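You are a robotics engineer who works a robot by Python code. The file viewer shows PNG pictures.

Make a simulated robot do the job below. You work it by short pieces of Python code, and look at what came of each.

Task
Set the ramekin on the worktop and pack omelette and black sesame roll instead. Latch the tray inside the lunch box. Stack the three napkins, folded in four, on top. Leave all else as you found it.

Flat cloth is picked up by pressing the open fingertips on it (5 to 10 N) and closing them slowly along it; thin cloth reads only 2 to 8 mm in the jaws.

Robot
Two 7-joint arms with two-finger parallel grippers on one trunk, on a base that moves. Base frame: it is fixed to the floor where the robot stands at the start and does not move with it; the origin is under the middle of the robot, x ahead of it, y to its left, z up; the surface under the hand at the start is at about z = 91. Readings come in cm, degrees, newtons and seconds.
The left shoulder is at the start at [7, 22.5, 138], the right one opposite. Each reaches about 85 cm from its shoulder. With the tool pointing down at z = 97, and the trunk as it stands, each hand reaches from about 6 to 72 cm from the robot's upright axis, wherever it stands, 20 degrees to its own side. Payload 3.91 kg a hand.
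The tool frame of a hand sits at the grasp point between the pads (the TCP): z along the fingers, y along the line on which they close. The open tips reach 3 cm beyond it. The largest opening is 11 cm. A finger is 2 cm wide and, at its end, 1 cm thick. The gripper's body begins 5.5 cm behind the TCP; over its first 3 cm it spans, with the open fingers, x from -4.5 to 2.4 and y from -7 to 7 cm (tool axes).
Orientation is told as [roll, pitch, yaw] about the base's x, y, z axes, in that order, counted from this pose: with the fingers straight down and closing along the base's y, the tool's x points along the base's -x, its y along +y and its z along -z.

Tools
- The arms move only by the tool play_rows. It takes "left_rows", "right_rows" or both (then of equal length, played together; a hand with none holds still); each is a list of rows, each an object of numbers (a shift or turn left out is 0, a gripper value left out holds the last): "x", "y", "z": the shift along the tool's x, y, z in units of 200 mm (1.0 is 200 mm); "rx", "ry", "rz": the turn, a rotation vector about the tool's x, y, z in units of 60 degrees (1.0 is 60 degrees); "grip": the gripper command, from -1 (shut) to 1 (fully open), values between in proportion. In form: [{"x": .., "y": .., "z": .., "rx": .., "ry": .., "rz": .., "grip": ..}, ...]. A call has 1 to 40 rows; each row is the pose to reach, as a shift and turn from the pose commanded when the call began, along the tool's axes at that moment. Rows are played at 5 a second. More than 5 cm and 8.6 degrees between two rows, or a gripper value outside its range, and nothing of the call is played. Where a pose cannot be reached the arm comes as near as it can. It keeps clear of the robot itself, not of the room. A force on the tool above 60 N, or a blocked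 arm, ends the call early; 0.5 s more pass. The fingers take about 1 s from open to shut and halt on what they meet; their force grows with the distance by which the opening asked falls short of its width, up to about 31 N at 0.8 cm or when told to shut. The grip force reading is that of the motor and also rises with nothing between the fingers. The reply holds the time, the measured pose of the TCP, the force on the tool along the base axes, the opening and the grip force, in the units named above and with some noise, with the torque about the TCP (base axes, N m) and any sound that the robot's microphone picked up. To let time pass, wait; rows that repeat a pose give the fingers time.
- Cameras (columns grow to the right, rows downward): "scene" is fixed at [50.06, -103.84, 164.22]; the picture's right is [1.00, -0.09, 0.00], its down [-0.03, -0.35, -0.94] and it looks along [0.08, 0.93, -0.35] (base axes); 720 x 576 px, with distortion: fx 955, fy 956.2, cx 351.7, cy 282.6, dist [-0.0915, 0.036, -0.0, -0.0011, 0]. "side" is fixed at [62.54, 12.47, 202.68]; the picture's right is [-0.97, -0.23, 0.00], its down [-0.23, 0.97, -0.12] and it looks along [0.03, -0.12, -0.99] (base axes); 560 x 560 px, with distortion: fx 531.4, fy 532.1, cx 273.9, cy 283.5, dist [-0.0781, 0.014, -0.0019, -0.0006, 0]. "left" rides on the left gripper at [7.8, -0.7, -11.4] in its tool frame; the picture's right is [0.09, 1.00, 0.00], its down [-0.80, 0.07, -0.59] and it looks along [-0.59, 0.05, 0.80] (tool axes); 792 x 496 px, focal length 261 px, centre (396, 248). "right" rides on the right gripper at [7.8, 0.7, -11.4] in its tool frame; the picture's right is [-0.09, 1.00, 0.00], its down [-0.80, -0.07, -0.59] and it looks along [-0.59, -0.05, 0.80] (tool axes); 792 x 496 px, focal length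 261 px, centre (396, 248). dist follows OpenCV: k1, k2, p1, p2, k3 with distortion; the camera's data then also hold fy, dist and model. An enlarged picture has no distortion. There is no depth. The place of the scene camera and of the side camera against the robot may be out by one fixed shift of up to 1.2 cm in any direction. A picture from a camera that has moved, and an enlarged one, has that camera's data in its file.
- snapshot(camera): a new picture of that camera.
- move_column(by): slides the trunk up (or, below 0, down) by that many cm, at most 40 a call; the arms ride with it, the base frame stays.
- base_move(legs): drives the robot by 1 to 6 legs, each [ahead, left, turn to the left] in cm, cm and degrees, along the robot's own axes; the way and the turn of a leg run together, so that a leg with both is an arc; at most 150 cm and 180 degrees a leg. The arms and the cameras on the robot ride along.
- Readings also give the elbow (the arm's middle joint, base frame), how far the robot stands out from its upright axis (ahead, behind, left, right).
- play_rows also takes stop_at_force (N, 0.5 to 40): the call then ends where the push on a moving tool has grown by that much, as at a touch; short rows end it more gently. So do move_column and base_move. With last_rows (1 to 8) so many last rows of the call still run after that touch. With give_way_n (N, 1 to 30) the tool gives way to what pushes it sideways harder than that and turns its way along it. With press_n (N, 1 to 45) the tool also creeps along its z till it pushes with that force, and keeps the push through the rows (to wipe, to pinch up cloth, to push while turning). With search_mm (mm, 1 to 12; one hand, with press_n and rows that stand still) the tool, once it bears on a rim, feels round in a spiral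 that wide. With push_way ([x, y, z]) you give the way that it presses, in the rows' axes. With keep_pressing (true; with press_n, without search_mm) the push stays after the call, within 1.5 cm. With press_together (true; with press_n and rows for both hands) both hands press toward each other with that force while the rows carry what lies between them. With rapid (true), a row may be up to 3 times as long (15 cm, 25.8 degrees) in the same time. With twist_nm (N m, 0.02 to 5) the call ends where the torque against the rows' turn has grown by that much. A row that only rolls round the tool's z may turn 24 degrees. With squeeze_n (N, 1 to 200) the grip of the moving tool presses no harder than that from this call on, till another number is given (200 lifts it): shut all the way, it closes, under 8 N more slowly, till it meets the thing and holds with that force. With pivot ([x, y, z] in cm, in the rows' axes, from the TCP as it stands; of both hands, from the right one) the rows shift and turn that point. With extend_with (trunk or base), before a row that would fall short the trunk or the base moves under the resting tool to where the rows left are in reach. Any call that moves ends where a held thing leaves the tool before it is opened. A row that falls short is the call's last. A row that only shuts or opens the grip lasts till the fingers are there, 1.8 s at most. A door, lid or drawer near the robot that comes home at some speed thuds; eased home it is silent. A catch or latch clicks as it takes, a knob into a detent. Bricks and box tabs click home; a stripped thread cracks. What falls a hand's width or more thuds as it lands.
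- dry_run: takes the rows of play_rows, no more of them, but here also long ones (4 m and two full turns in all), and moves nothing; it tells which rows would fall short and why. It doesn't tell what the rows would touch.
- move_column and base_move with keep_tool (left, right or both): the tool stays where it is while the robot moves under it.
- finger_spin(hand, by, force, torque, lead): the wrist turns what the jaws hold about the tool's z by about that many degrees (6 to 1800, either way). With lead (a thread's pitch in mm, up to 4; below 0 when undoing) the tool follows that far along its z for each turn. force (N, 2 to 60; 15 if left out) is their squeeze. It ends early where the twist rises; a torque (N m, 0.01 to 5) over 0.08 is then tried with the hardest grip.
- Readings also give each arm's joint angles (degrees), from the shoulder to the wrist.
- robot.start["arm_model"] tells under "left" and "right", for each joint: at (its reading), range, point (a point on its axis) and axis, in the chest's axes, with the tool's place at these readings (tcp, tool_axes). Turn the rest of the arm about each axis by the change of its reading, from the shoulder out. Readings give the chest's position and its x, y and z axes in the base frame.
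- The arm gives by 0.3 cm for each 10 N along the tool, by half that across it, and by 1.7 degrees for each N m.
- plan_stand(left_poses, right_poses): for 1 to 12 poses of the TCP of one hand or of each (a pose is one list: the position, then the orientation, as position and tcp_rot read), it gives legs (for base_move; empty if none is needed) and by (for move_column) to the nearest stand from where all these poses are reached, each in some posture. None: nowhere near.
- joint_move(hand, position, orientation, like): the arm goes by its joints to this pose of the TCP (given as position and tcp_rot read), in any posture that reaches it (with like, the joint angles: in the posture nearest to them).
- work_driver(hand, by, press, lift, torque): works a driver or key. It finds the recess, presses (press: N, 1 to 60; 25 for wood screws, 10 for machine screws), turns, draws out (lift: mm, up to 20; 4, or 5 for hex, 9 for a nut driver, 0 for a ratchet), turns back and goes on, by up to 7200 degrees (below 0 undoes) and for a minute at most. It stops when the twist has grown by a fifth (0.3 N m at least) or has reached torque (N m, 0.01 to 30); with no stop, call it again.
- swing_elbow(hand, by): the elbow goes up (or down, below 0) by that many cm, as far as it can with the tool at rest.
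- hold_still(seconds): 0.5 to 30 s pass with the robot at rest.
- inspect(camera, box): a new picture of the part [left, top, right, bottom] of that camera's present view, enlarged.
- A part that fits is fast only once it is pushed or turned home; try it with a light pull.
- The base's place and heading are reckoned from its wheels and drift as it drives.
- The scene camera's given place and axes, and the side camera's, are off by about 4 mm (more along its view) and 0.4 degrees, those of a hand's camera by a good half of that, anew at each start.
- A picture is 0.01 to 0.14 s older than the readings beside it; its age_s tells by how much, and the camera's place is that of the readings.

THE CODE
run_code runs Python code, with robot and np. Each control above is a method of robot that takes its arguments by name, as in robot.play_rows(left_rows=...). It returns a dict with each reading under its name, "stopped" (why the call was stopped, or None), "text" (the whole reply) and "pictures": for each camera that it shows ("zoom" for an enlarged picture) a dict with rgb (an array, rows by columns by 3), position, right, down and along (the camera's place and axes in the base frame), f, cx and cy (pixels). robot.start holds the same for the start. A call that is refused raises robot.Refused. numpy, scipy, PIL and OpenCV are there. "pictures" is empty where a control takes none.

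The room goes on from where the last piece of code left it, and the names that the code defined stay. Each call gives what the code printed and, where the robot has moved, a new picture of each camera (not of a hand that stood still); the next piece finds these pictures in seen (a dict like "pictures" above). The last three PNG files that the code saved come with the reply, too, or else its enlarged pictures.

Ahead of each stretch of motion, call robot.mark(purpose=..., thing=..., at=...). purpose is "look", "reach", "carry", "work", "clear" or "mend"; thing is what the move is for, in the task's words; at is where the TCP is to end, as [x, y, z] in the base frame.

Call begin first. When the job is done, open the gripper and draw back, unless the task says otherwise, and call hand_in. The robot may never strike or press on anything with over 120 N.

Request:
begin()

```text
The code runs in /workdir/runs/start0.
time: 0.0
left_position: [41.53, 15.67, 145.15]
left_tcp_rot: [0.0, 0.0, 0.0]
left_force: [0.0, 0.0, 0.0]
left_wrist_torque: [0.0, 0.0, 0.0]
left_width: 11.0
left_finger_force: 0.1
left_joint angles: [168.2, 17.3, -136.5, 95.4, -83.8, 69.2, 138.8]
left_elbow: [14.4, 30.1, 166.1]
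right_position: [43.67, -22.49, 134.74]
right_tcp_rot: [0.0, 0.0, 0.0]
right_force: [0.0, 0.0, 0.0]
right_wrist_torque: [0.0, 0.0, 0.0]
right_width: 11.0
right_finger_force: 0.0
right_joint angles: [-24.0, 143.4, 46.9, 106.6, -81.8, 47.3, 143.5]
right_elbow: [18.4, -39.2, 160.2]
trunk travel left (down, up): [-87.5, 6.5]
robot x, y, heading: [-0.03, 0.09, 0.2]
stands out: [49.0, 26.0, 38.0, 47.0]
chest position: [0.46, -0.06, 137.95]
chest axes: [[1.0, 0.0, -0.0033], [0.0, 1.0, 0.0005], [0.0033, -0.0005, 1.0]]
at 0 s; pictures: scene, right, left, side
```

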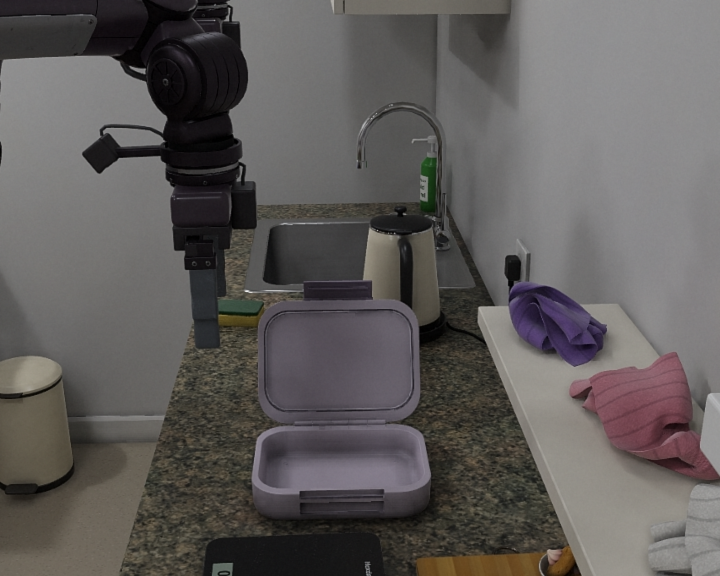

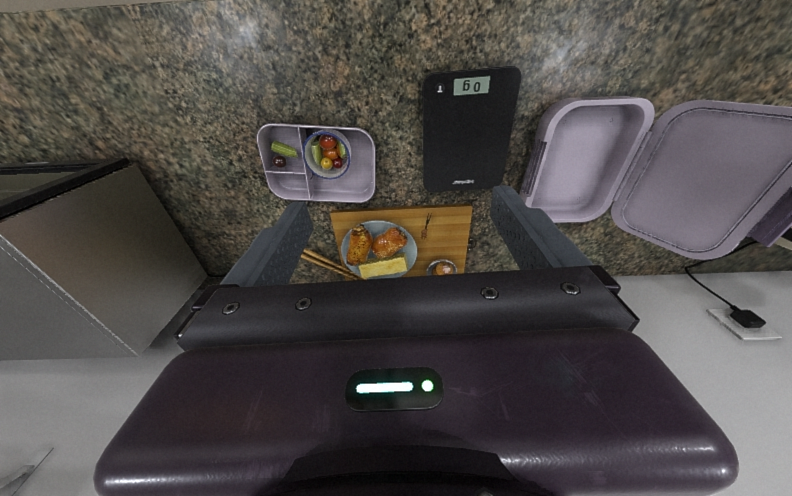

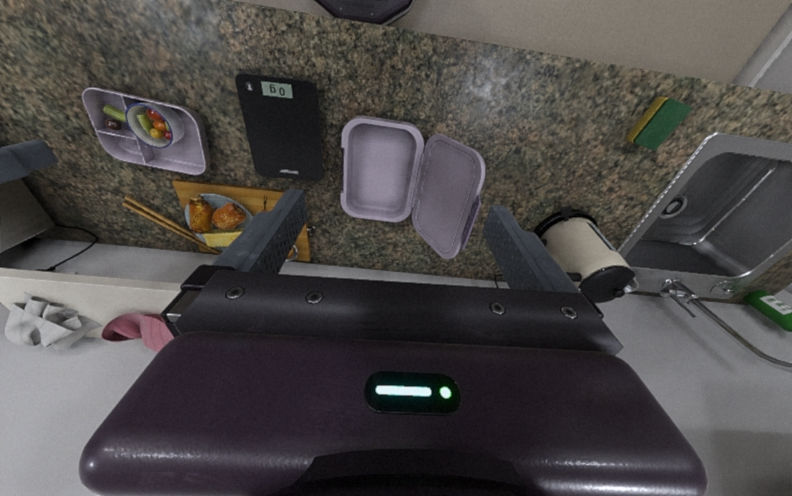

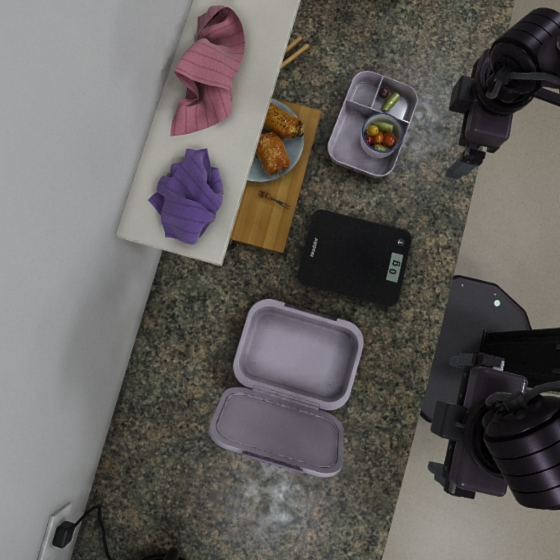

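```python
import os, json
print(robot.start.keys())
for k,v in robot.start['pictures'].items():
    print(k, {a:(b if a!='rgb' else b.shape) for a,b in v.items()})
print(robot.start['arm_model'])
print(os.getcwd(), os.listdir('.'))
from PIL import Image
r=robot.inspect(camera='right', box=[240,100,500,300])
print(r.keys()); print(r['text'])
```

```text
dict_keys(['stopped', 'text', 'time', 'left_position', 'left_tcp_rot', 'left_force', 'left_wrist_torque', 'left_width', 'left_finger_force', 'left_joint angles', 'left_elbow', 'right_position', 'right_tcp_rot', 'right_force', 'right_wrist_torque', 'right_width', 'right_finger_force', 'right_joint angles', 'right_elbow', 'trunk travel left (down, up)', 'robot x, y, heading', 'stands out', 'chest position', 'chest axes', 'pictures', 'arm_model'])
scene {'position': array([  50.06, -103.84,  164.22]), 'right': array([ 0.9961, -0.0885,  0.    ]), 'down': array([-0.0311, -0.3495, -0.9364]), 'along': array([ 0.0829,  0.9327, -0.3509]), 'f': 955.0, 'cx': 351.7, 'cy': 282.6, 'fy': 956.2, 'dist': array([-0.0915,  0.036 , -0.    , -0.0011,  0.    ]), 'model': 'radial', 'age_s': 0.112, 'rgb': (576, 720, 3)}
right {'position': array([ 35.91, -21.9 , 146.17]), 'right': array([8.790e-02, 9.961e-01, 2.000e-04]), 'down': array([ 0.8005, -0.0708,  0.5953]), 'along': array([ 0.593 , -0.0521, -0.8036]), 'f': 260.8, 'cx': 396.0, 'cy': 248.0, 'age_s': 0.086, 'rgb': (496, 792, 3)}
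left {'position': array([ 33.8 ,  15.02, 156.53]), 'right': array([-8.790e-02,  9.961e-01,  2.000e-04]), 'down': array([0.8011, 0.0705, 0.5943]), 'along': array([ 0.592 ,  0.0525, -0.8042]), 'f': 260.8, 'cx': 396.0, 'cy': 248.0, 'age_s': 0.101, 'rgb': (496, 792, 3)}
side {'position': array([ 62.54,  12.47, 202.68]), 'right': array([-0.9734, -0.2293,  0.    ]), 'down': array([-0.2277,  0.9665, -0.1187]), 'along': array([ 0.0272, -0.1155, -0.9929]), 'f': 531.4, 'cx': 273.9, 'cy': 283.5, 'fy': 532.1, 'dist': array([-0.0781,  0.014 , -0.0019, -0.0006,  0.    ]), 'model': 'radial', 'age_s': 0.081, 'rgb': (560, 560, 3)}
{'left': {'at': [168.17, 17.28, -136.5, 95.36, -83.82, 69.17, 138.82], 'range': [[-66.0, 170.0], [-23.0, 147.0], [-147.0, 147.0], [2.0, 144.0], [-84.0, 84.0], [-115.0, 115.0], [-172.0, 172.0]], 'point': [[6.54, 15.56, 0.03], [6.54, 22.56, 0.03], [8.28, 25.24, 8.45], [13.83, 30.18, 28.19], [35.17, 11.2, 29.11], [40.46, 15.82, 26.47], [40.49, 15.81, 20.97]], 'axis': [[0.0, -1.0, 0.0005], [-0.9794, 0.0001, 0.2017], [-0.1926, -0.2975, -0.9351], [0.6307, 0.6925, -0.3502], [-0.262, -0.2348, -0.9361], [-0.6583, 0.7527, -0.0045], [-0.006, 0.0008, 1.0]], 'slides': [False, False, False, False, False, False, False], 'tcp': [40.57, 15.8, 7.48], 'tool_axes': [[-1.0, 0.0002, -0.006], [0.0002, 1.0, -0.0008], [0.006, -0.0008, -1.0]]}, 'right': {'at': [-24.04, 143.41, 46.94, 106.61, -81.77, 47.28, 143.47], 'range': [[-66.0, 170.0], [-23.0, 147.0], [-147.0, 147.0], [2.0, 144.0], [-84.0, 84.0], [-115.0, 115.0], [-172.0, 172.0]], 'point': [[6.54, -15.44, 0.05], [6.54, -22.44, 0.05], [9.47, -27.8, 6.66], [17.88, -39.14, 22.33], [38.18, -19.06, 21.16], [42.64, -22.35, 16.11], [42.68, -22.35, 10.61]], 'axis': [[0.0, -1.0, 0.0005], [-0.9146, 0.0002, 0.4043], [0.3246, -0.5958, 0.7346],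 [-0.5037, 0.5484, 0.6674], [0.54, -0.4032, 0.7389], [0.5953, 0.8035, 0.0034], [0.0069, -0.0009, -1.0]], 'slides': [False, False, False, False, False, False, False], 'tcp': [42.78, -22.37, -2.89], 'tool_axes': [[-1.0, 0.0, -0.0069], [0.0, 1.0, -0.0009], [0.0069, -0.0009, -1.0]]}}
/workdir/runs/start0 ['now.json', '.link', '.new', '.mark', '.shown', 'printed.txt', 'pics']
dict_keys(['stopped', 'text', '2.48 times; it has an f, cx and cy of its own', 'pictures'])
2.48 times; it has an f, cx and cy of its own
at 0 s; pictures: 002_zoom.png
```

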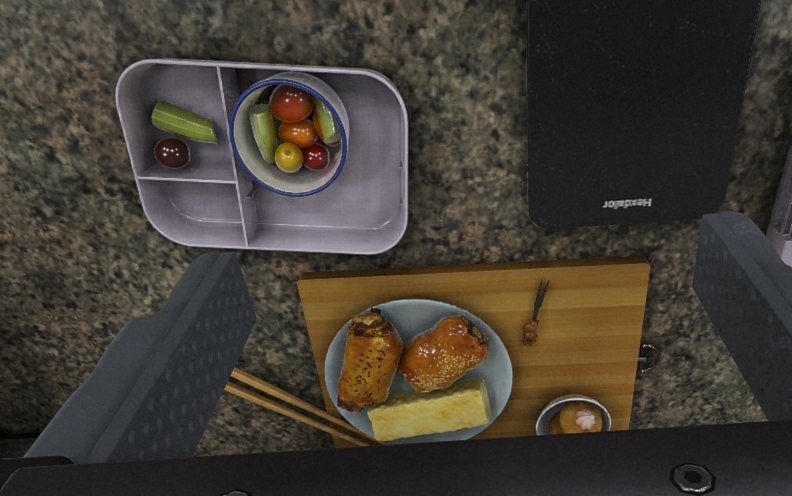

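```python
import cv2, pickle
P={}
def zoom(cam, box, name=None):
    r=robot.inspect(camera=cam, box=box)
    p=r['pictures']['zoom']
    if name: P[name]=p
    return p
zoom('right',[325,195,457,290],'r_plate')
zoom('right',[250,112,390,212],'r_tray')
zoom('side',[230,70,360,200],'s_plate')
print({a:(b if a!='rgb' else b.shape) for a,b in P['s_plate'].items()})
```

```text
{'position': array([ 62.54,  12.47, 202.68]), 'right': array([-0.9734, -0.2293,  0.    ]), 'down': array([-0.2277,  0.9665, -0.1187]), 'along': array([ 0.0272, -0.1155, -0.9929]), 'f': 2247.5, 'cx': 189.1, 'cy': 912.8, 'age_s': 0.081, 'rgb': (560, 560, 3)}
at 0 s; pictures: 003_zoom.png, 004_zoom.png, 005_zoom.png
```

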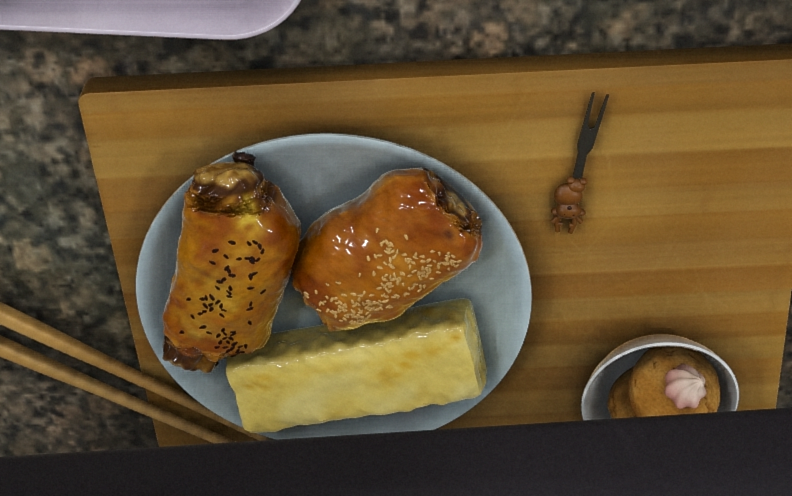

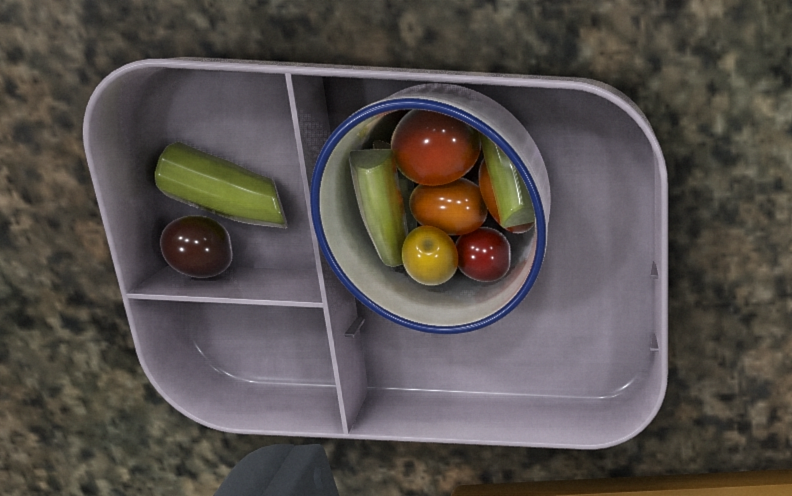

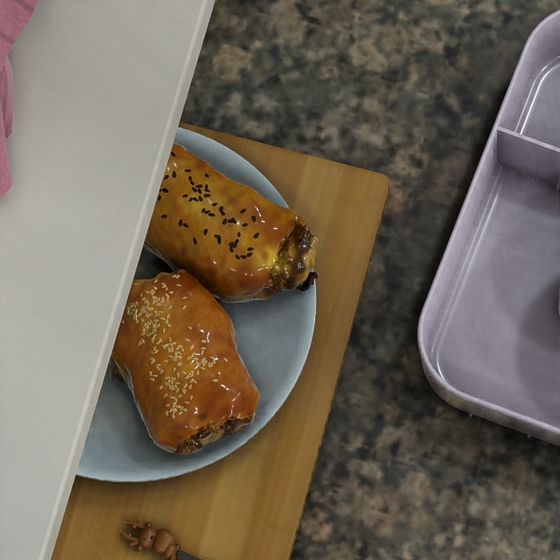

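```python
zoom('scene',[230,270,450,530],'c_box')
zoom('side',[195,290,385,485],'s_box')
zoom('left',[325,105,505,265],'l_box')
```

```text
at 0 s; pictures: 006_zoom.png, 007_zoom.png, 008_zoom.png
```

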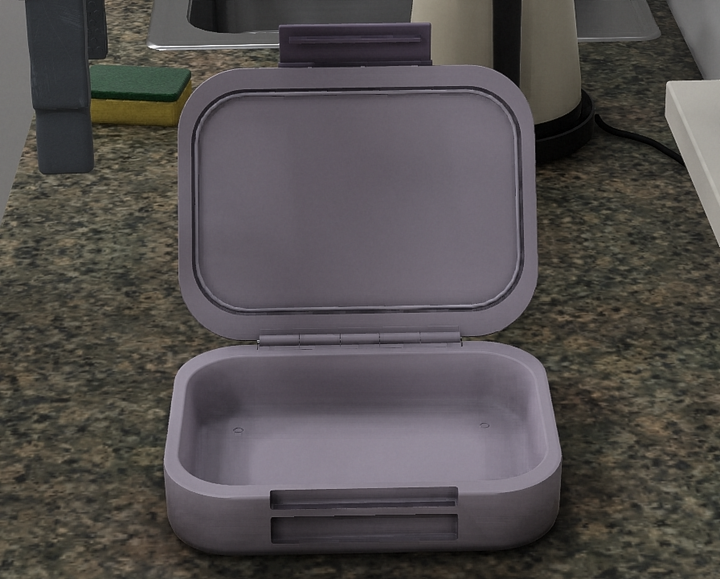

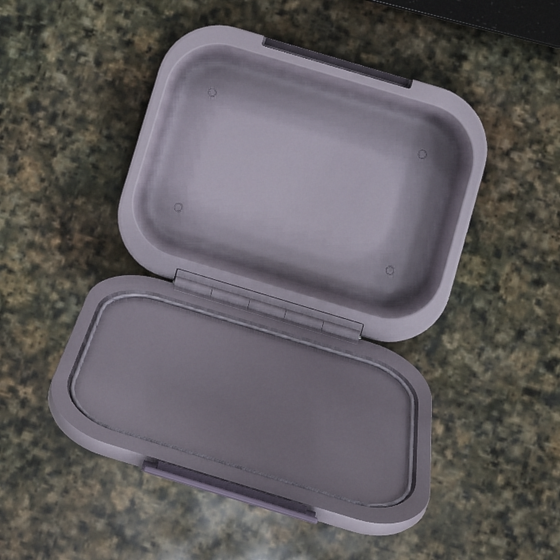

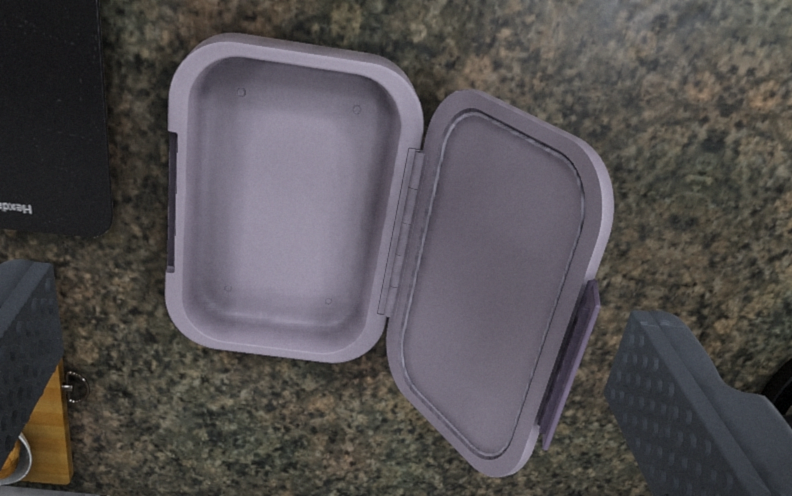

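```python
zoom('scene',[470,270,720,576],'c_nap')
zoom('side',[100,0,370,270],'s_nap')
zoom('left',[0,230,240,380],'l_nap')
```

```text
at 0 s; pictures: 009_zoom.png, 010_zoom.png, 011_zoom.png
```

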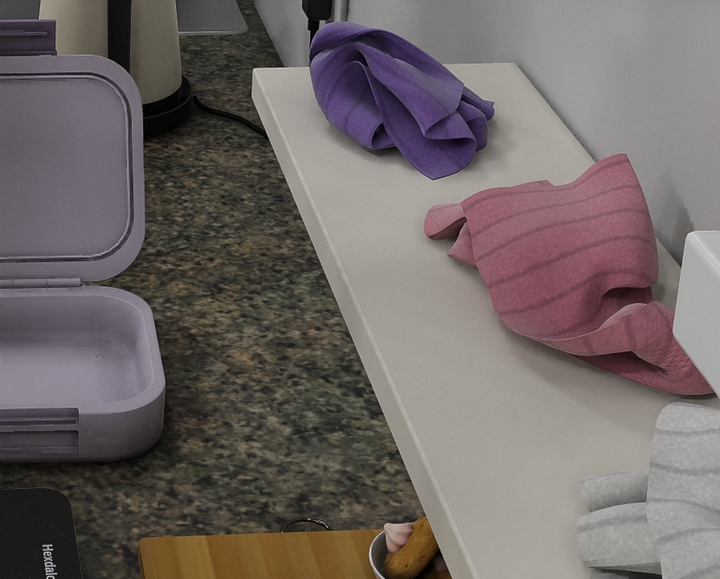

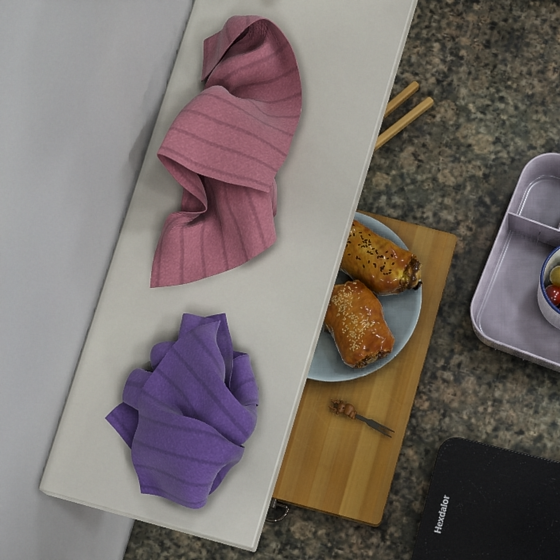

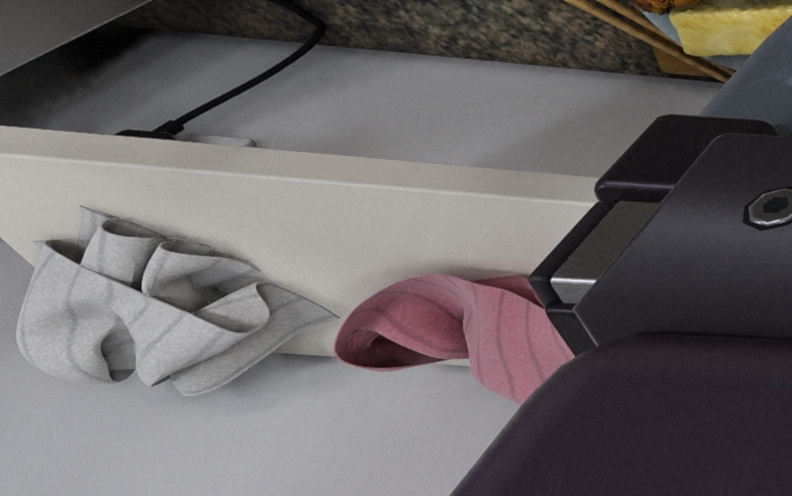

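```python
from scipy.spatial.transform import Rotation as Rot
S0=robot.start['pictures']
def ray(p,u,v):
    fx=p['f']; fy=p.get('fy',fx)
    if 'dist' in p and p['dist'] is not None:
        K=np.array([[fx,0,p['cx']],[0,fy,p['cy']],[0,0,1.]])
        x,y=cv2.undistortPoints(np.array([[[u,v]]],float),K,np.array(p['dist'],float))[0,0]
    else:
        x=(u-p['cx'])/fx; y=(v-p['cy'])/fy
    d=x*np.array(p['right'])+y*np.array(p['down'])+np.array(p['along'])
    return np.array(p['position'],float), d/np.linalg.norm(d)
def onz(p,u,v,z):
    o,d=ray(p,u,v); return o+d*(z-o[2])/d[2]
def onplane(p,u,v,axis,val):
    o,d=ray(p,u,v); return o+d*(val-o[axis])/d[axis]
def proj(p,X):
    X=np.atleast_2d(np.array(X,float))-np.array(p['position'])
    c=np.stack([X@np.array(p['right']),X@np.array(p['down']),X@np.array(p['along'])],1)
    x=c[:,0]/c[:,2]; y=c[:,1]/c[:,2]
    if 'dist' in p and p['dist'] is not None:
        k1,k2,p1,p2,k3=p['dist']; r2=x*x+y*y; s=1+k1*r2+k2*r2**2+k3*r2**3
        x,y=x*s+2*p1*x*y+p2*(r2+2*x*x), y*s+p1*(r2+2*y*y)+2*p2*x*y
    return np.stack([x*p['f']+p['cx'], y*p.get('fy',p['f'])+p['cy']],1)
def tri(*obs):
    A=np.zeros((3,3)); b=np.zeros(3); rs=[]
    for p,u,v in obs:
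        o,d=ray(p,u,v); M=np.eye(3)-np.outer(d,d); A+=M; b+=M@o; rs.append((o,M))
    X=np.linalg.solve(A,b)
    return np.round(X,2), np.round([np.linalg.norm(M@(X-o)) for o,M in rs],2)
np.set_printoptions(suppress=True, precision=2, linewidth=160)
cb,sb,lb=P['c_box'],P['s_box'],P['l_box']
print('floor dimples')
print(tri((cb,238,430),(sb,390,270),(lb,357,109)))
print(tri((cb,485,425),(sb,178,207),(lb,328,300)))
print(tri((sb,422,154),(lb,241,92)))
print(tri((sb,212,92),(lb,229,288)))
print('hinge ends'); 
print(tri((cb,258,342),(sb,362,330),(lb,417,150)))
print(tri((cb,462,338),(sb,176,275),(lb,384,316)))
print('front notch'); 
print(tri((cb,270,490),(sb,411,89),(lb,177,133)))
print(tri((cb,458,487),(sb,262,45),(lb,174,271)))
print('latch top')
print(tri((cb,279,25),(sb,313,522),(lb,601,307)))
print(tri((cb,431,23),(sb,143,468),(lb,548,449)))
print('shelf corners')
cn,sn=P['c_nap'],P['s_nap']
print(tri((cn,253,69),(sn,256,551)))
print(tri((cn,516,63),(sn,40,490)))
print('napkin pts')
print(tri((cn,494,102),(sn,105,417)))
print(tri((cn,432,179),(sn,226,314)))
print('board'); rp=P['r_plate']; sp=P['s_plate']
print(tri((rp,80,95),(sp,389,177)))
print('roll tip',tri((rp,245,157),(sp,312,279)))
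print('bear',tri((rp,570,200),(sp,150,538)))
```

```text
floor dimples
(array([50.21, 17.79, 90.52]), array([0.87, 0.76, 0.29]))
(array([66.54, 16.86, 90.55]), array([0.84, 0.82, 0.25]))
(array([49.22,  8.99, 92.02]), array([0.18, 0.18]))
(array([65.24,  8.19, 92.3 ]), array([0.25, 0.25]))
hinge ends
(array([51.73, 22.25, 94.56]), array([0.9 , 0.83, 0.41]))
(array([65.51, 21.48, 94.62]), array([0.85, 0.91, 0.38]))
front notch
(array([52.01,  4.57, 94.36]), array([0.77, 0.76, 0.1 ]))
(array([63.19,  3.94, 94.26]), array([0.78, 0.77, 0.14]))
latch top
(array([ 54.05,  31.77, 113.81]), array([0.75, 0.76, 0.49]))
(array([ 64.35,  31.11, 113.84]), array([0.82, 0.89, 0.56]))
shelf corners
(array([ 74.12,   1.9 , 120.68]), array([0.8, 0.8]))
(array([ 91.59,   1.05, 120.7 ]), array([0.74, 0.74]))
napkin pts
(array([ 87.91,  -5.65, 120.96]), array([0.57, 0.57]))
(array([ 80.74, -15.95, 120.92]), array([0.57, 0.57]))
board
(array([ 64.28, -39.84,  92.23]), array([0.05, 0.05]))
roll tip (array([ 66.81, -32.58,  94.53]), array([0.1, 0.1]))
bear (array([ 71.73, -18.21,  92.58]), array([0.19, 0.19]))
at 0 s; pictures: none, as the robot has not moved
```

```python
import time
def ortho(p,xr,yr,z,res=10):
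    # picture as seen from the robot: up = +x, left = +y
    xs=np.arange(xr[1],xr[0],-1/res); ys=np.arange(yr[1],yr[0],-1/res)
    Y,X=np.meshgrid(ys,xs)
    W=np.stack([X.ravel(),Y.ravel(),np.full(X.size,z)],1)
    uv=proj(p,W)
    dep=(W-np.array(p['position']))@np.array(p['along'])
    if 'dist' in p:
        c=(W-np.array(p['position'])); rr=np.hypot(c@np.array(p['right']),c@np.array(p['down']))/np.maximum(dep,1e-6)
        uv[rr>1.0]=-10
    uv[dep<=0]=-10
    uv=uv.reshape(X.shape+(2,)).astype(np.float32)
    return cv2.remap(np.ascontiguousarray(p['rgb']),uv[...,0],uv[...,1],cv2.INTER_CUBIC)
def grid(img,xr,yr,res=10,step=10,col=(255,255,0),alpha=0.35):
    im=img.copy(); ov=im.copy()
    for x in range(int(np.ceil(xr[0]/step))*step,int(xr[1])+1,step):
        r=int(round((xr[1]-x)*res)); cv2.line(ov,(0,r),(im.shape[1],r),col,1)
    for y in range(int(np.ceil(yr[0]/step))*step,int(yr[1])+1,step):
        c=int(round((yr[1]-y)*res)); cv2.line(ov,(c,0),(c,im.shape[0]),col,1)
    im=cv2.addWeighted(ov,alpha,im,1-alpha,0)
    for x in range(int(np.ceil(xr[0]/step))*step,int(xr[1])+1,step):
        r=int(round((xr[1]-x)*res)); cv2.putText(im,str(x),(2,r-2),0,0.4,col,1,cv2.LINE_AA)
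    for y in range(int(np.ceil(yr[0]/step))*step,int(yr[1])+1,step):
        c=int(round((yr[1]-y)*res)); cv2.putText(im,str(y),(c+2,12),0,0.4,col,1,cv2.LINE_AA)
    return im
def save(img,name): Image.fromarray(np.ascontiguousarray(img)).save(name)
xr=(25,100); yr=(-90,110)
ims=[grid(ortho(S0[k],xr,yr,91,6),xr,yr,6) for k in ['side','left','right','scene']]
save(np.vstack(ims[:2]),'o1.png'); save(np.vstack(ims[2:]),'o2.png')
```

```text
at 0 s; pictures: o1.png, o2.png
```

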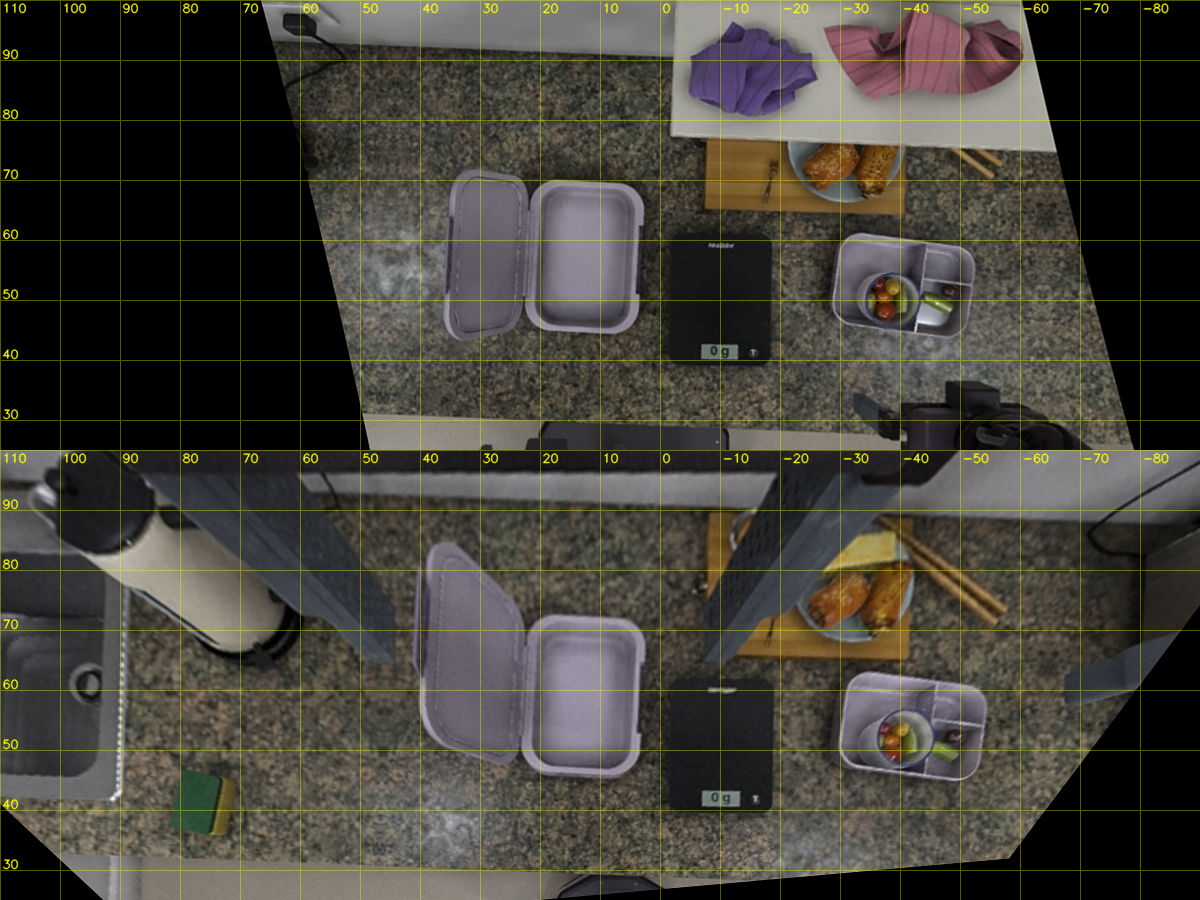

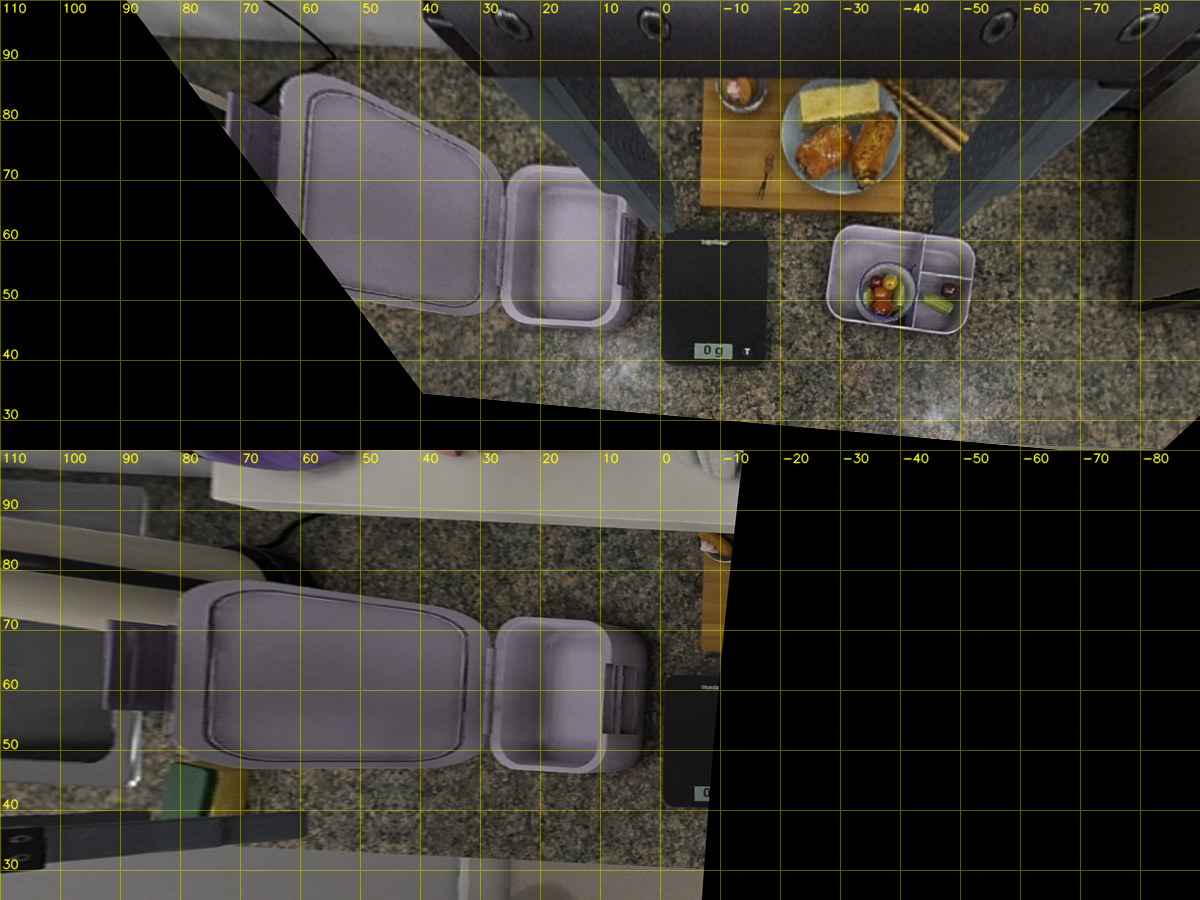

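```python
def tiles(cam,box,nx,ny):
    l,t,r,b=box; out=[]
    w=(r-l)/nx; h=(b-t)/ny
    for i in range(nx):
        for j in range(ny):
            out.append(zoom(cam,[int(max(l+i*w-4,l)),int(max(t+j*h-4,t)),int(min(l+(i+1)*w+4,r)),int(min(t+(j+1)*h+4,b))]))
    return out
def ortho_t(ts,xr,yr,z,res=10):
    acc=None
    for p in ts:
        q=dict(p); q['rgb']=np.dstack([p['rgb'],np.full(p['rgb'].shape[:2],255,np.uint8)])
        im=ortho(q,xr,yr,z,res)
        if acc is None: acc=np.zeros(im.shape[:2]+(3,),np.uint8)
        m=im[...,3]>=254
        acc[m]=im[...,:3][m]
    return acc
t0=time.time()
T0={'side':tiles('side',[0,0,560,560],3,3),'left':tiles('left',[0,0,792,300],4,2),'right':tiles('right',[0,0,792,300],4,2),'scene':tiles('scene',[100,200,720,576],3,2)}
print(time.time()-t0)
xr=(25,95); yr=(-80,90)
O={k:ortho_t(T0[k],xr,yr,91,10) for k in T0}
save(np.vstack([O['side'],O['left']]),'o1.png')
```

```text
11.066510200500488
at 0 s; pictures: o1.png
```

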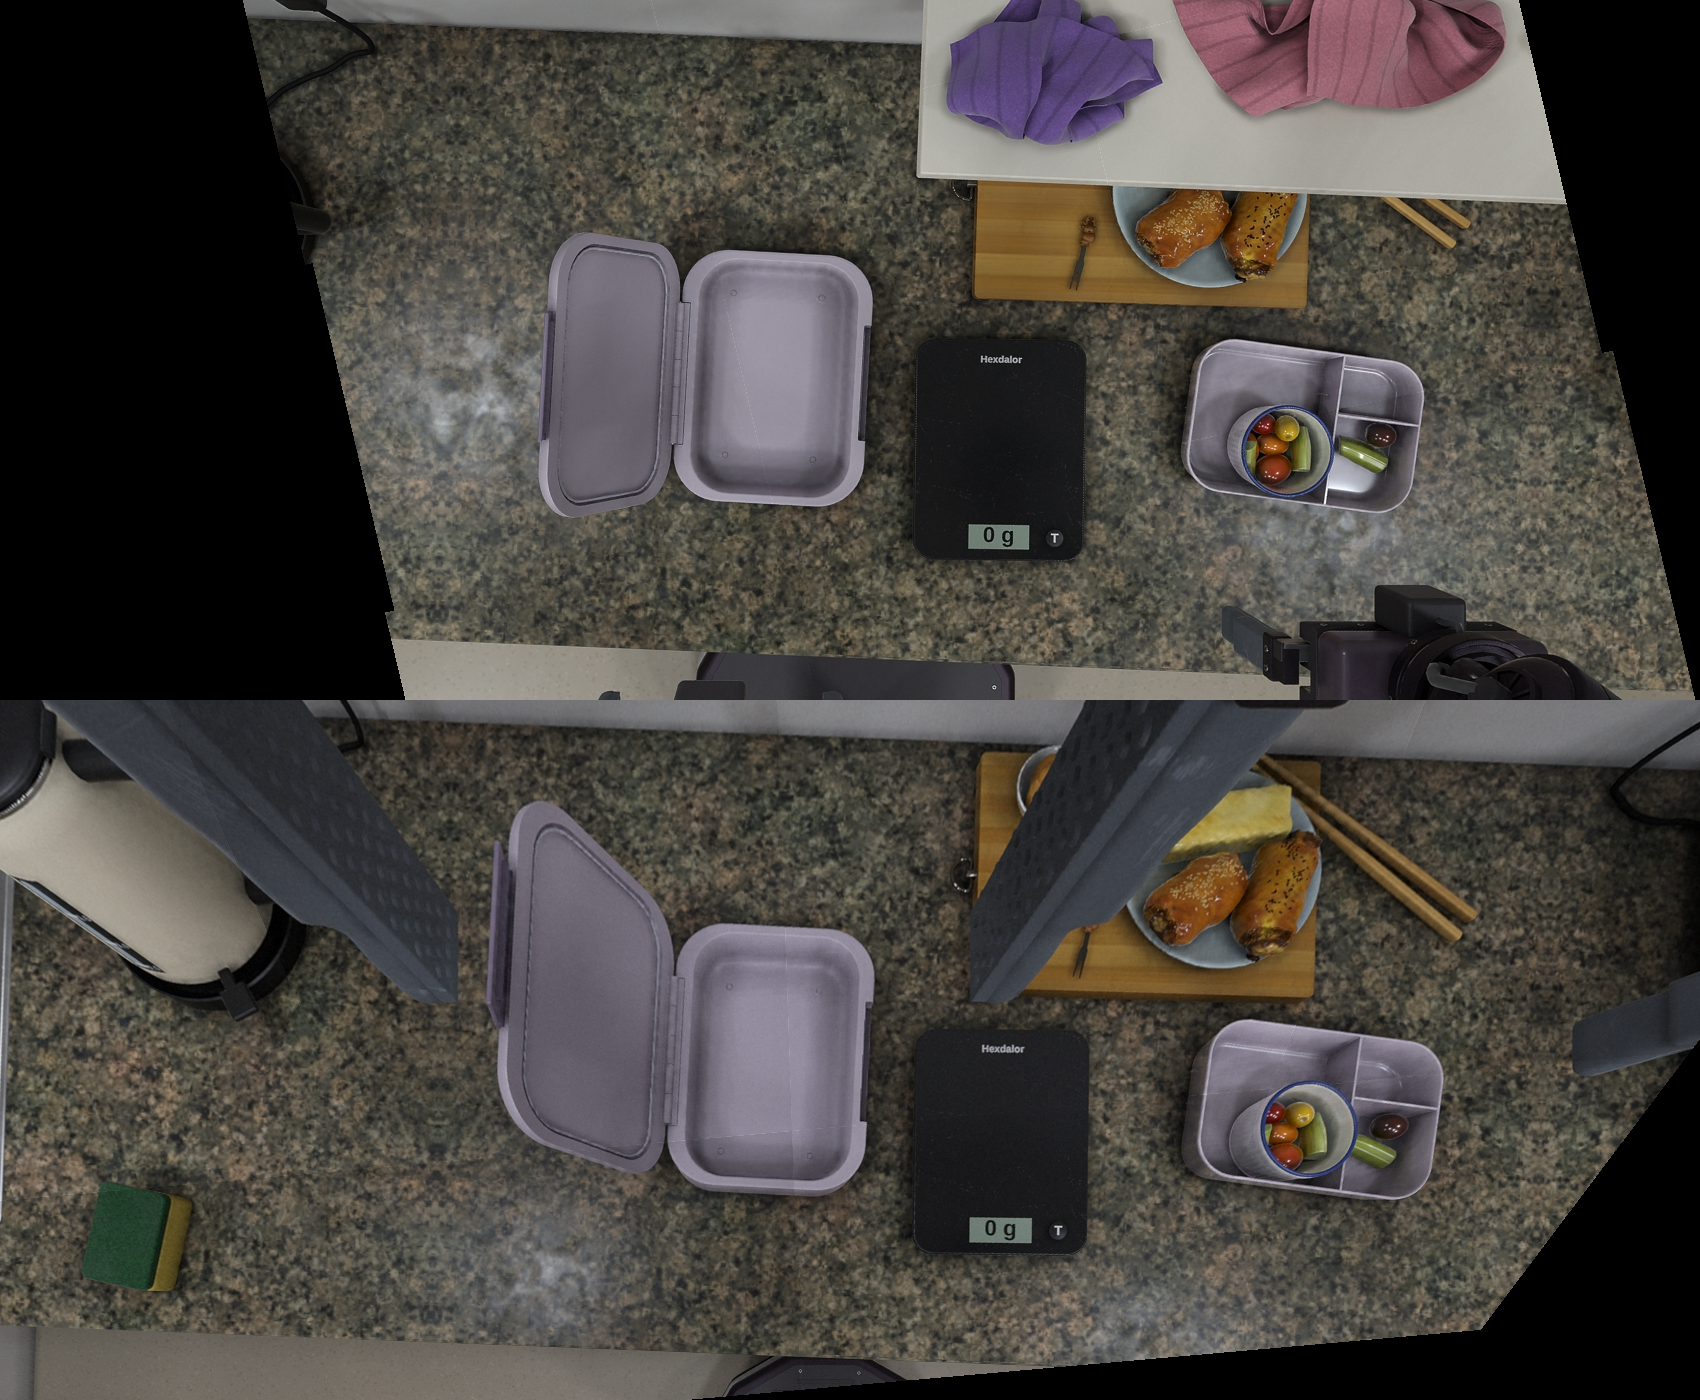

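```python
from scipy.optimize import least_squares
def gray(im): 
    g=cv2.cvtColor(im,cv2.COLOR_RGB2GRAY).astype(np.float32)
    return cv2.GaussianBlur(g,(0,0),1.2)-cv2.GaussianBlur(g,(0,0),8)
def match(A,B,r,c,h=22,s=40):
    if r-h-s<0 or c-h-s<0 or r+h+s>=A.shape[0] or c+h+s>=A.shape[1]: return None
    t=A[r-h:r+h+1,c-h:c+h+1]; w=B[r-h-s:r+h+s+1,c-h-s:c+h+s+1]
    if t.std()<2: return None
    m=cv2.matchTemplate(w,t,cv2.TM_CCOEFF_NORMED); _,mx,_,(j,i)=cv2.minMaxLoc(m)
    if not(0<i<2*s and 0<j<2*s): return None
    di=0.5*(m[i-1,j]-m[i+1,j])/(m[i-1,j]-2*m[i,j]+m[i+1,j]); dj=0.5*(m[i,j-1]-m[i,j+1])/(m[i,j-1]-2*m[i,j]+m[i,j+1])
    return r+i-s+di,c+j-s+dj,mx
G={k:gray(O[k]) for k in O}
def free(x,y):
    if x<33 or x>87: return False
    if -21<y<44 and 36<x<76: return False
    if -56<y<-23 and 40<x<66: return False
    if -60<y<-3 and x>61: return False
    if y>55 and x>58: return False
    if y>67: return False
    return True
tracks=[]
for x in np.arange(33,88,2.5):
    for y in np.arange(-72,80,2.5):
        if not free(x,y): continue
        r=int(round((95-x)*10)); c=int(round((90-y)*10))
        ob={'left':proj(S0['left'],[95-r/10,90-c/10,91])[0]}
        for k in ['side','right','scene']:
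            m=match(G['left'],G[k],r,c)
            if m and m[2]>(0.7 if k!='scene' else 0.55): ob[k]=proj(S0[k],[95-m[0]/10,90-m[1]/10,91])[0]
        if len(ob)>1: tracks.append((np.array([x,y,91.]),ob))
print(len(tracks),{k:sum(k in t[1] for t in tracks) for k in S0})
CAL={k:np.zeros(6) for k in S0}
def fix(p,k,c=None):
    c=CAL[k] if c is None else c
    q=dict(p); M=np.stack([p['right'],p['down'],p['along']],1)
    U,_,Vt=np.linalg.svd(M); M=U@Vt
    M2=M@Rot.from_rotvec(np.radians(c[3:])).as_matrix()
    q['position']=np.array(p['position'])+M@c[:3]; q['right'],q['down'],q['along']=M2.T
    return q
def full(p,k,u,v):
    o,d=ray(p,u,v); return proj(S0[k],o+d*50)[0]
# hand-picked off-plane points
man=[{'scene':full(cb,'scene',238,430),'side':full(sb,'side',390,270),'left':full(lb,'left',357,109)},
{'scene':full(cb,'scene',485,425),'side':full(sb,'side',178,207),'left':full(lb,'left',328,300)},
{'side':full(sb,'side',422,154),'left':full(lb,'left',241,92)},{'side':full(sb,'side',212,92),'left':full(lb,'left',229,288)},
{'scene':full(cb,'scene',270,490),'side':full(sb,'side',411,89),'left':full(lb,'left',177,133)},
{'scene':full(cb,'scene',458,487),'side':full(sb,'side',262,45),'left':full(lb,'left',174,271)},
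{'scene':full(cn,'scene',494,102),'side':full(sn,'side',105,417)},
{'scene':full(cn,'scene',432,179),'side':full(sn,'side',226,314)},
{'scene':full(cn,'scene',516,63),'side':full(sn,'side',40,490)},
]
keys=['left','right','side','scene']
def rays_k(q,uv):
    uv=np.array(uv,float)
    if 'dist' in q:
        K=np.array([[q['f'],0,q['cx']],[0,q['fy'],q['cy']],[0,0,1.]])
        n=cv2.undistortPoints(uv[:,None,:],K,np.array(q['dist'],float))[:,0]
    else: n=(uv-[q['cx'],q['cy']])/q['f']
    return n[:,:1]*q['right']+n[:,1:]*q['down']+q['along']
idx={k:[i for i,t in enumerate(tracks) if k in t[1]] for k in keys}
uvs={k:np.array([tracks[i][1][k] for i in idx[k]]) for k in keys}
def resid(v,show=False):
    Q={k:fix(S0[k],k,v[6*i:6*i+6]) for i,k in enumerate(keys)}; z=v[24]
    pts={}
    for k in keys:
        d=rays_k(Q[k],uvs[k]); pts[k]=Q[k]['position']+d*((z-Q[k]['position'][2])/d[:,2:3])
    R=[]
    for k in keys[1:]:
        e=(pts[k]-pts['left'][idx[k]])[:,:2]
        if show: print(k,np.median(np.abs(e),0))
        R.append((e/(0.05 if k!='scene' else 0.15)).ravel())
    for m in man:
        rs=[ray(Q[k],*m[k]) for k in m]
        A=sum(np.eye(3)-np.outer(d,d) for o,d in rs); b=sum((np.eye(3)-np.outer(d,d))@o for o,d in rs); X=np.linalg.solve(A,b)
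        e=np.concatenate([(np.eye(3)-np.outer(d,d))@(X-o) for o,d in rs])
        if show: print(X,np.abs(e).max().round(2))
        R.append(e/0.06)
    for i,k in enumerate(keys):
        s=[.2,.2,.25,.2,.2,.2] if i<2 else [.8,.8,.9,.4,.4,.4]
        R.append(v[6*i:6*i+6]/s)
    R.append([(z-91)/0.5])
    return np.concatenate(R)
v0=np.zeros(25); v0[24]=91
sol=least_squares(resid,v0,loss='soft_l1')
resid(sol.x,True)
for i,k in enumerate(keys): CAL[k]=sol.x[6*i:6*i+6].copy(); print(k,CAL[k], fix(S0[k],k)['position']-S0[k]['position'])
print(sol.x[24])
```

```text
338 {'scene': 140, 'right': 212, 'left': 338, 'side': 283}
right [0. 0.]
side [0. 0.]
scene [0. 0.]
[ 38.73  -0.64 146.94] 0.0
[ 38.75  -0.64 146.94] 0.0
[ 38.73  -0.65 146.94] 0.0
[ 38.75  -0.66 146.94] 0.0
[ 38.73  -0.66 146.95] 0.0
[ 38.75  -0.66 146.95] 0.0
[ 38.78  -0.67 146.98] 0.0
[ 38.77  -0.69 146.98] 0.0
[ 38.79  -0.67 146.98] 0.0
left [-16.04  -2.82   9.72   0.    -0.     0.  ] [  4.9  -15.67  -9.49]
right [21.36  1.24 -0.13 -0.    0.   -0.  ] [ 2.8  21.2   0.85]
side [26.17 -0.67 56.05 -0.    0.   -0.  ] [-23.79 -13.12 -55.58]
scene [-20.41 -19.58 101.17   0.    -0.    -0.  ] [-11.33 103.02 -17.17]
146.9389014408473
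at 0 s; pictures: none, as the robot has not moved
```

```python
def resid(v,show=False):
    Q={k:fix(S0[k],k,v[6*i:6*i+6]) for i,k in enumerate(keys)}; z=v[24]
    sc=np.linalg.norm(Q['left']['position']-Q['right']['position'])/np.linalg.norm(S0['left']['position']-S0['right']['position'])
    sc=(Q['left']['position'][2]-z)/(156.53-91)
    pts={}
    for k in keys:
        d=rays_k(Q[k],uvs[k]); pts[k]=Q[k]['position']+d*((z-Q[k]['position'][2])/d[:,2:3])
    R=[]
    for k in keys[1:]:
        e=(pts[k]-pts['left'][idx[k]])[:,:2]/sc
        if show: print(k,np.median(np.abs(e),0).round(3))
        e=(e/(0.05 if k!='scene' else 0.15)).ravel()
        R.append(np.sign(e)*np.sqrt(np.log1p(e*e)))
    for m in man:
        rs=[ray(Q[k],*m[k]) for k in m]
        A=sum(np.eye(3)-np.outer(d,d) for o,d in rs); b=sum((np.eye(3)-np.outer(d,d))@o for o,d in rs); X=np.linalg.solve(A,b)
        e=np.concatenate([(np.eye(3)-np.outer(d,d))@(X-o) for o,d in rs])/sc
        if show: print(X,np.abs(e).max().round(2))
        R.append(e/0.06)
    for i,k in enumerate(keys):
        s=[.15,.15,.2,.2,.2,.2] if i<2 else [.8,.8,.9,.4,.4,.4]
        R.append(v[6*i:6*i+6]/s)
    R.append([(z-91)/0.5])
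    return np.concatenate(R)
sol=least_squares(resid,v0,diff_step=None,x_scale=0.1)
resid(sol.x,True)
for i,k in enumerate(keys): CAL[k]=sol.x[6*i:6*i+6].copy(); print(k,CAL[k], fix(S0[k],k)['position']-S0[k]['position'])
print(sol.x[24])
```

```text
right [0.01 0.01]
side [0.01 0.01]
scene [0.01 0.01]
[49.61 17.95 91.77] 0.02
[65.82 17.03 91.77] 0.05
[49.14  9.15 91.87] 0.0
[65.32  8.29 91.82] 0.06
[51.41  4.88 95.52] 0.07
[62.51  4.26 95.41] 0.07
[ 87.29  -5.15 122.09] 0.03
[ 80.19 -15.42 122.03] 0.0
[ 90.93   1.53 121.85] 0.1
left [-0.02 -0.01  0.    0.1  -0.04  0.17] [-0.01 -0.03 -0.01]
right [ 0.01 -0.03  0.09 -0.2  -0.   -0.07] [ 0.03  0.   -0.09]
side [-0.17 -0.   -0.93 -0.11  0.01  0.05] [0.14 0.15 0.92]
scene [-0.28 -1.2   0.01 -0.03 -0.47  0.18] [-0.24  0.46  1.12]
91.01594673972028
at 0 s; pictures: none, as the robot has not moved
```

```python
def Z(cam,box,name=None):
    p=fix(zoom(cam,[int(round(b)) for b in box]),cam); p['cam']=cam
    if name: P[name]=p
    return p
def snap(cam):
    r=robot.snapshot(camera=cam); p=fix(r['pictures'][cam],cam); p['cam']=cam; return p
for n in list(P):
    cam={'r':'right','s':'side','c':'scene','l':'left'}[n[0]]
    if 'cam' not in P[n]: P[n]=fix(P[n],cam); P[n]['cam']=cam
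F0={k:fix(S0[k],k) for k in S0}
Z('side',[320,65,436,185],'s_tray'); Z('left',[76,82,216,182],'l_tray'); Z('left',[120,170,270,270],'l_plate')
```

```text
at 0 s; pictures: 043_zoom.png, 044_zoom.png, 045_zoom.png
```

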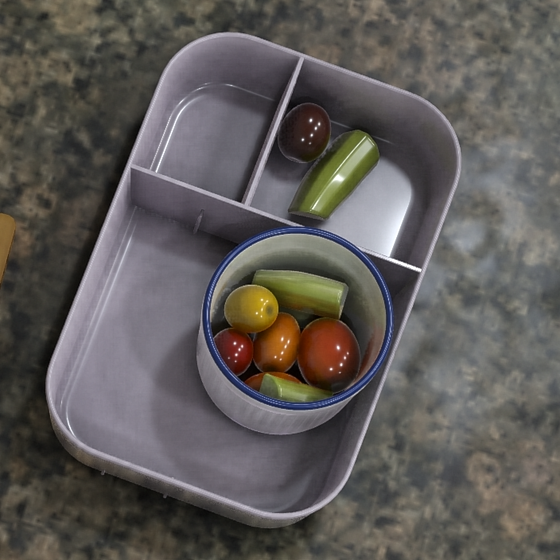

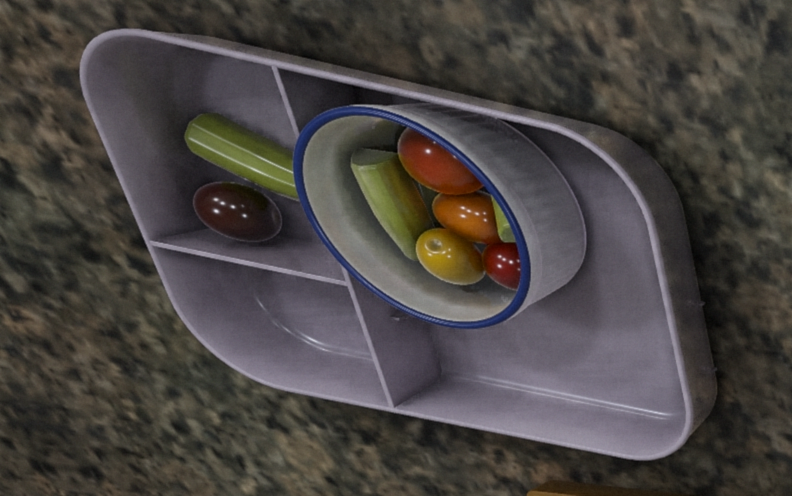

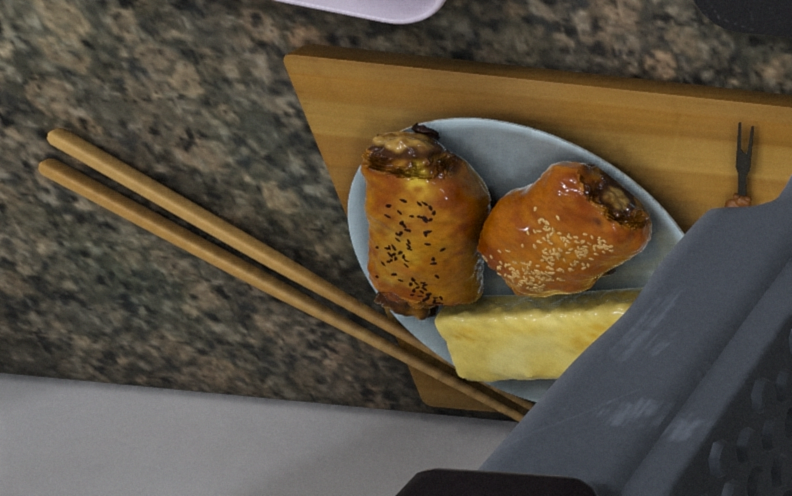

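```python
st,lt,rt,lp,rp,sp=P['s_tray'],P['l_tray'],P['r_tray'],P['l_plate'],P['r_plate'],P['s_plate']
print('tray divider far',tri((st,131,167),(lt,394,407),(rt,346,433)))
print('tray divider near',tri((st,421,270),(lt,275,66),(rt,287,73)))
print('tray divider2 end',tri((st,302,57),(lt,153,243),(rt,128,296)))
print('tray T',tri((st,246,206),(lt,347,284),(rt,324,305)))
print('yellow tom',tri((st,262,318),(lt,435,244),(rt,427,244)))
# ramekin rim circle
def bluepts(p):
    im=p['rgb'].astype(int); m=(im[...,2]-im[...,0]>35)&(im[...,2]-im[...,1]>25)
    v,u=np.nonzero(m); return np.stack([u,v],1)
B=[(p,bluepts(p)[::5]) for p in (st,lt,rt)]
def rr(v):
    out=[]
    for p,uv in B:
        d=rays_k(p,uv); X=p['position']+d*((v[2]-p['position'][2])/d[:,2:3])
        out.append(np.hypot(X[:,0]-v[0],X[:,1]-v[1])-v[3])
    return np.concatenate(out)
s=least_squares(rr,[50,-35,96,4],loss='soft_l1',f_scale=0.1); print('ramekin rim',s.x)
print('omelette corners')
print(tri((rp,227,368),(lp,435,320)), tri((rp,246,431),(lp,459,377)))
print('roll tip',tri((rp,245,157),(sp,312,279),(lp,425,130)))
print('board corner',tri((rp,80,95),(sp,389,177),(lp,285,58)))
def view(ps,xr,yr,z,res,step=2):
    return np.hstack([grid(ortho(p,xr,yr,z,res),xr,yr,res,step) for p in ps])
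save(view([st,rt],(42,63),(-52,-24),95.0,28),'o1.png')
save(view([rp,lp],(62,88),(-44,-18),95.5,28),'o2.png')
```

```text
tray divider far (array([ 59.52, -42.63,  94.54]), array([0.04, 0.04, 0.05]))
tray divider near (array([ 45.09, -40.71,  94.55]), array([0.05, 0.05, 0.03]))
tray divider2 end (array([ 52.75, -49.8 ,  94.57]), array([0.06, 0.05, 0.02]))
tray T (array([ 53.78, -41.87,  94.7 ]), array([0.01, 0.02, 0.01]))
yellow tom (array([ 51.77, -37.01,  94.56]), array([0.3 , 0.18, 0.12]))
ramekin rim [ 50.43 -36.38  96.2    4.28]
omelette corners
(array([ 78.28, -35.17,  95.59]), array([0.07, 0.07])) (array([ 81.91, -34.77,  96.14]), array([0., 0.]))
roll tip (array([ 66.96, -32.53,  94.59]), array([0.03, 0.14, 0.11]))
board corner (array([ 64.37, -39.7 ,  92.63]), array([0.06, 0.06, 0.11]))
at 0 s; pictures: o1.png, o2.png
```

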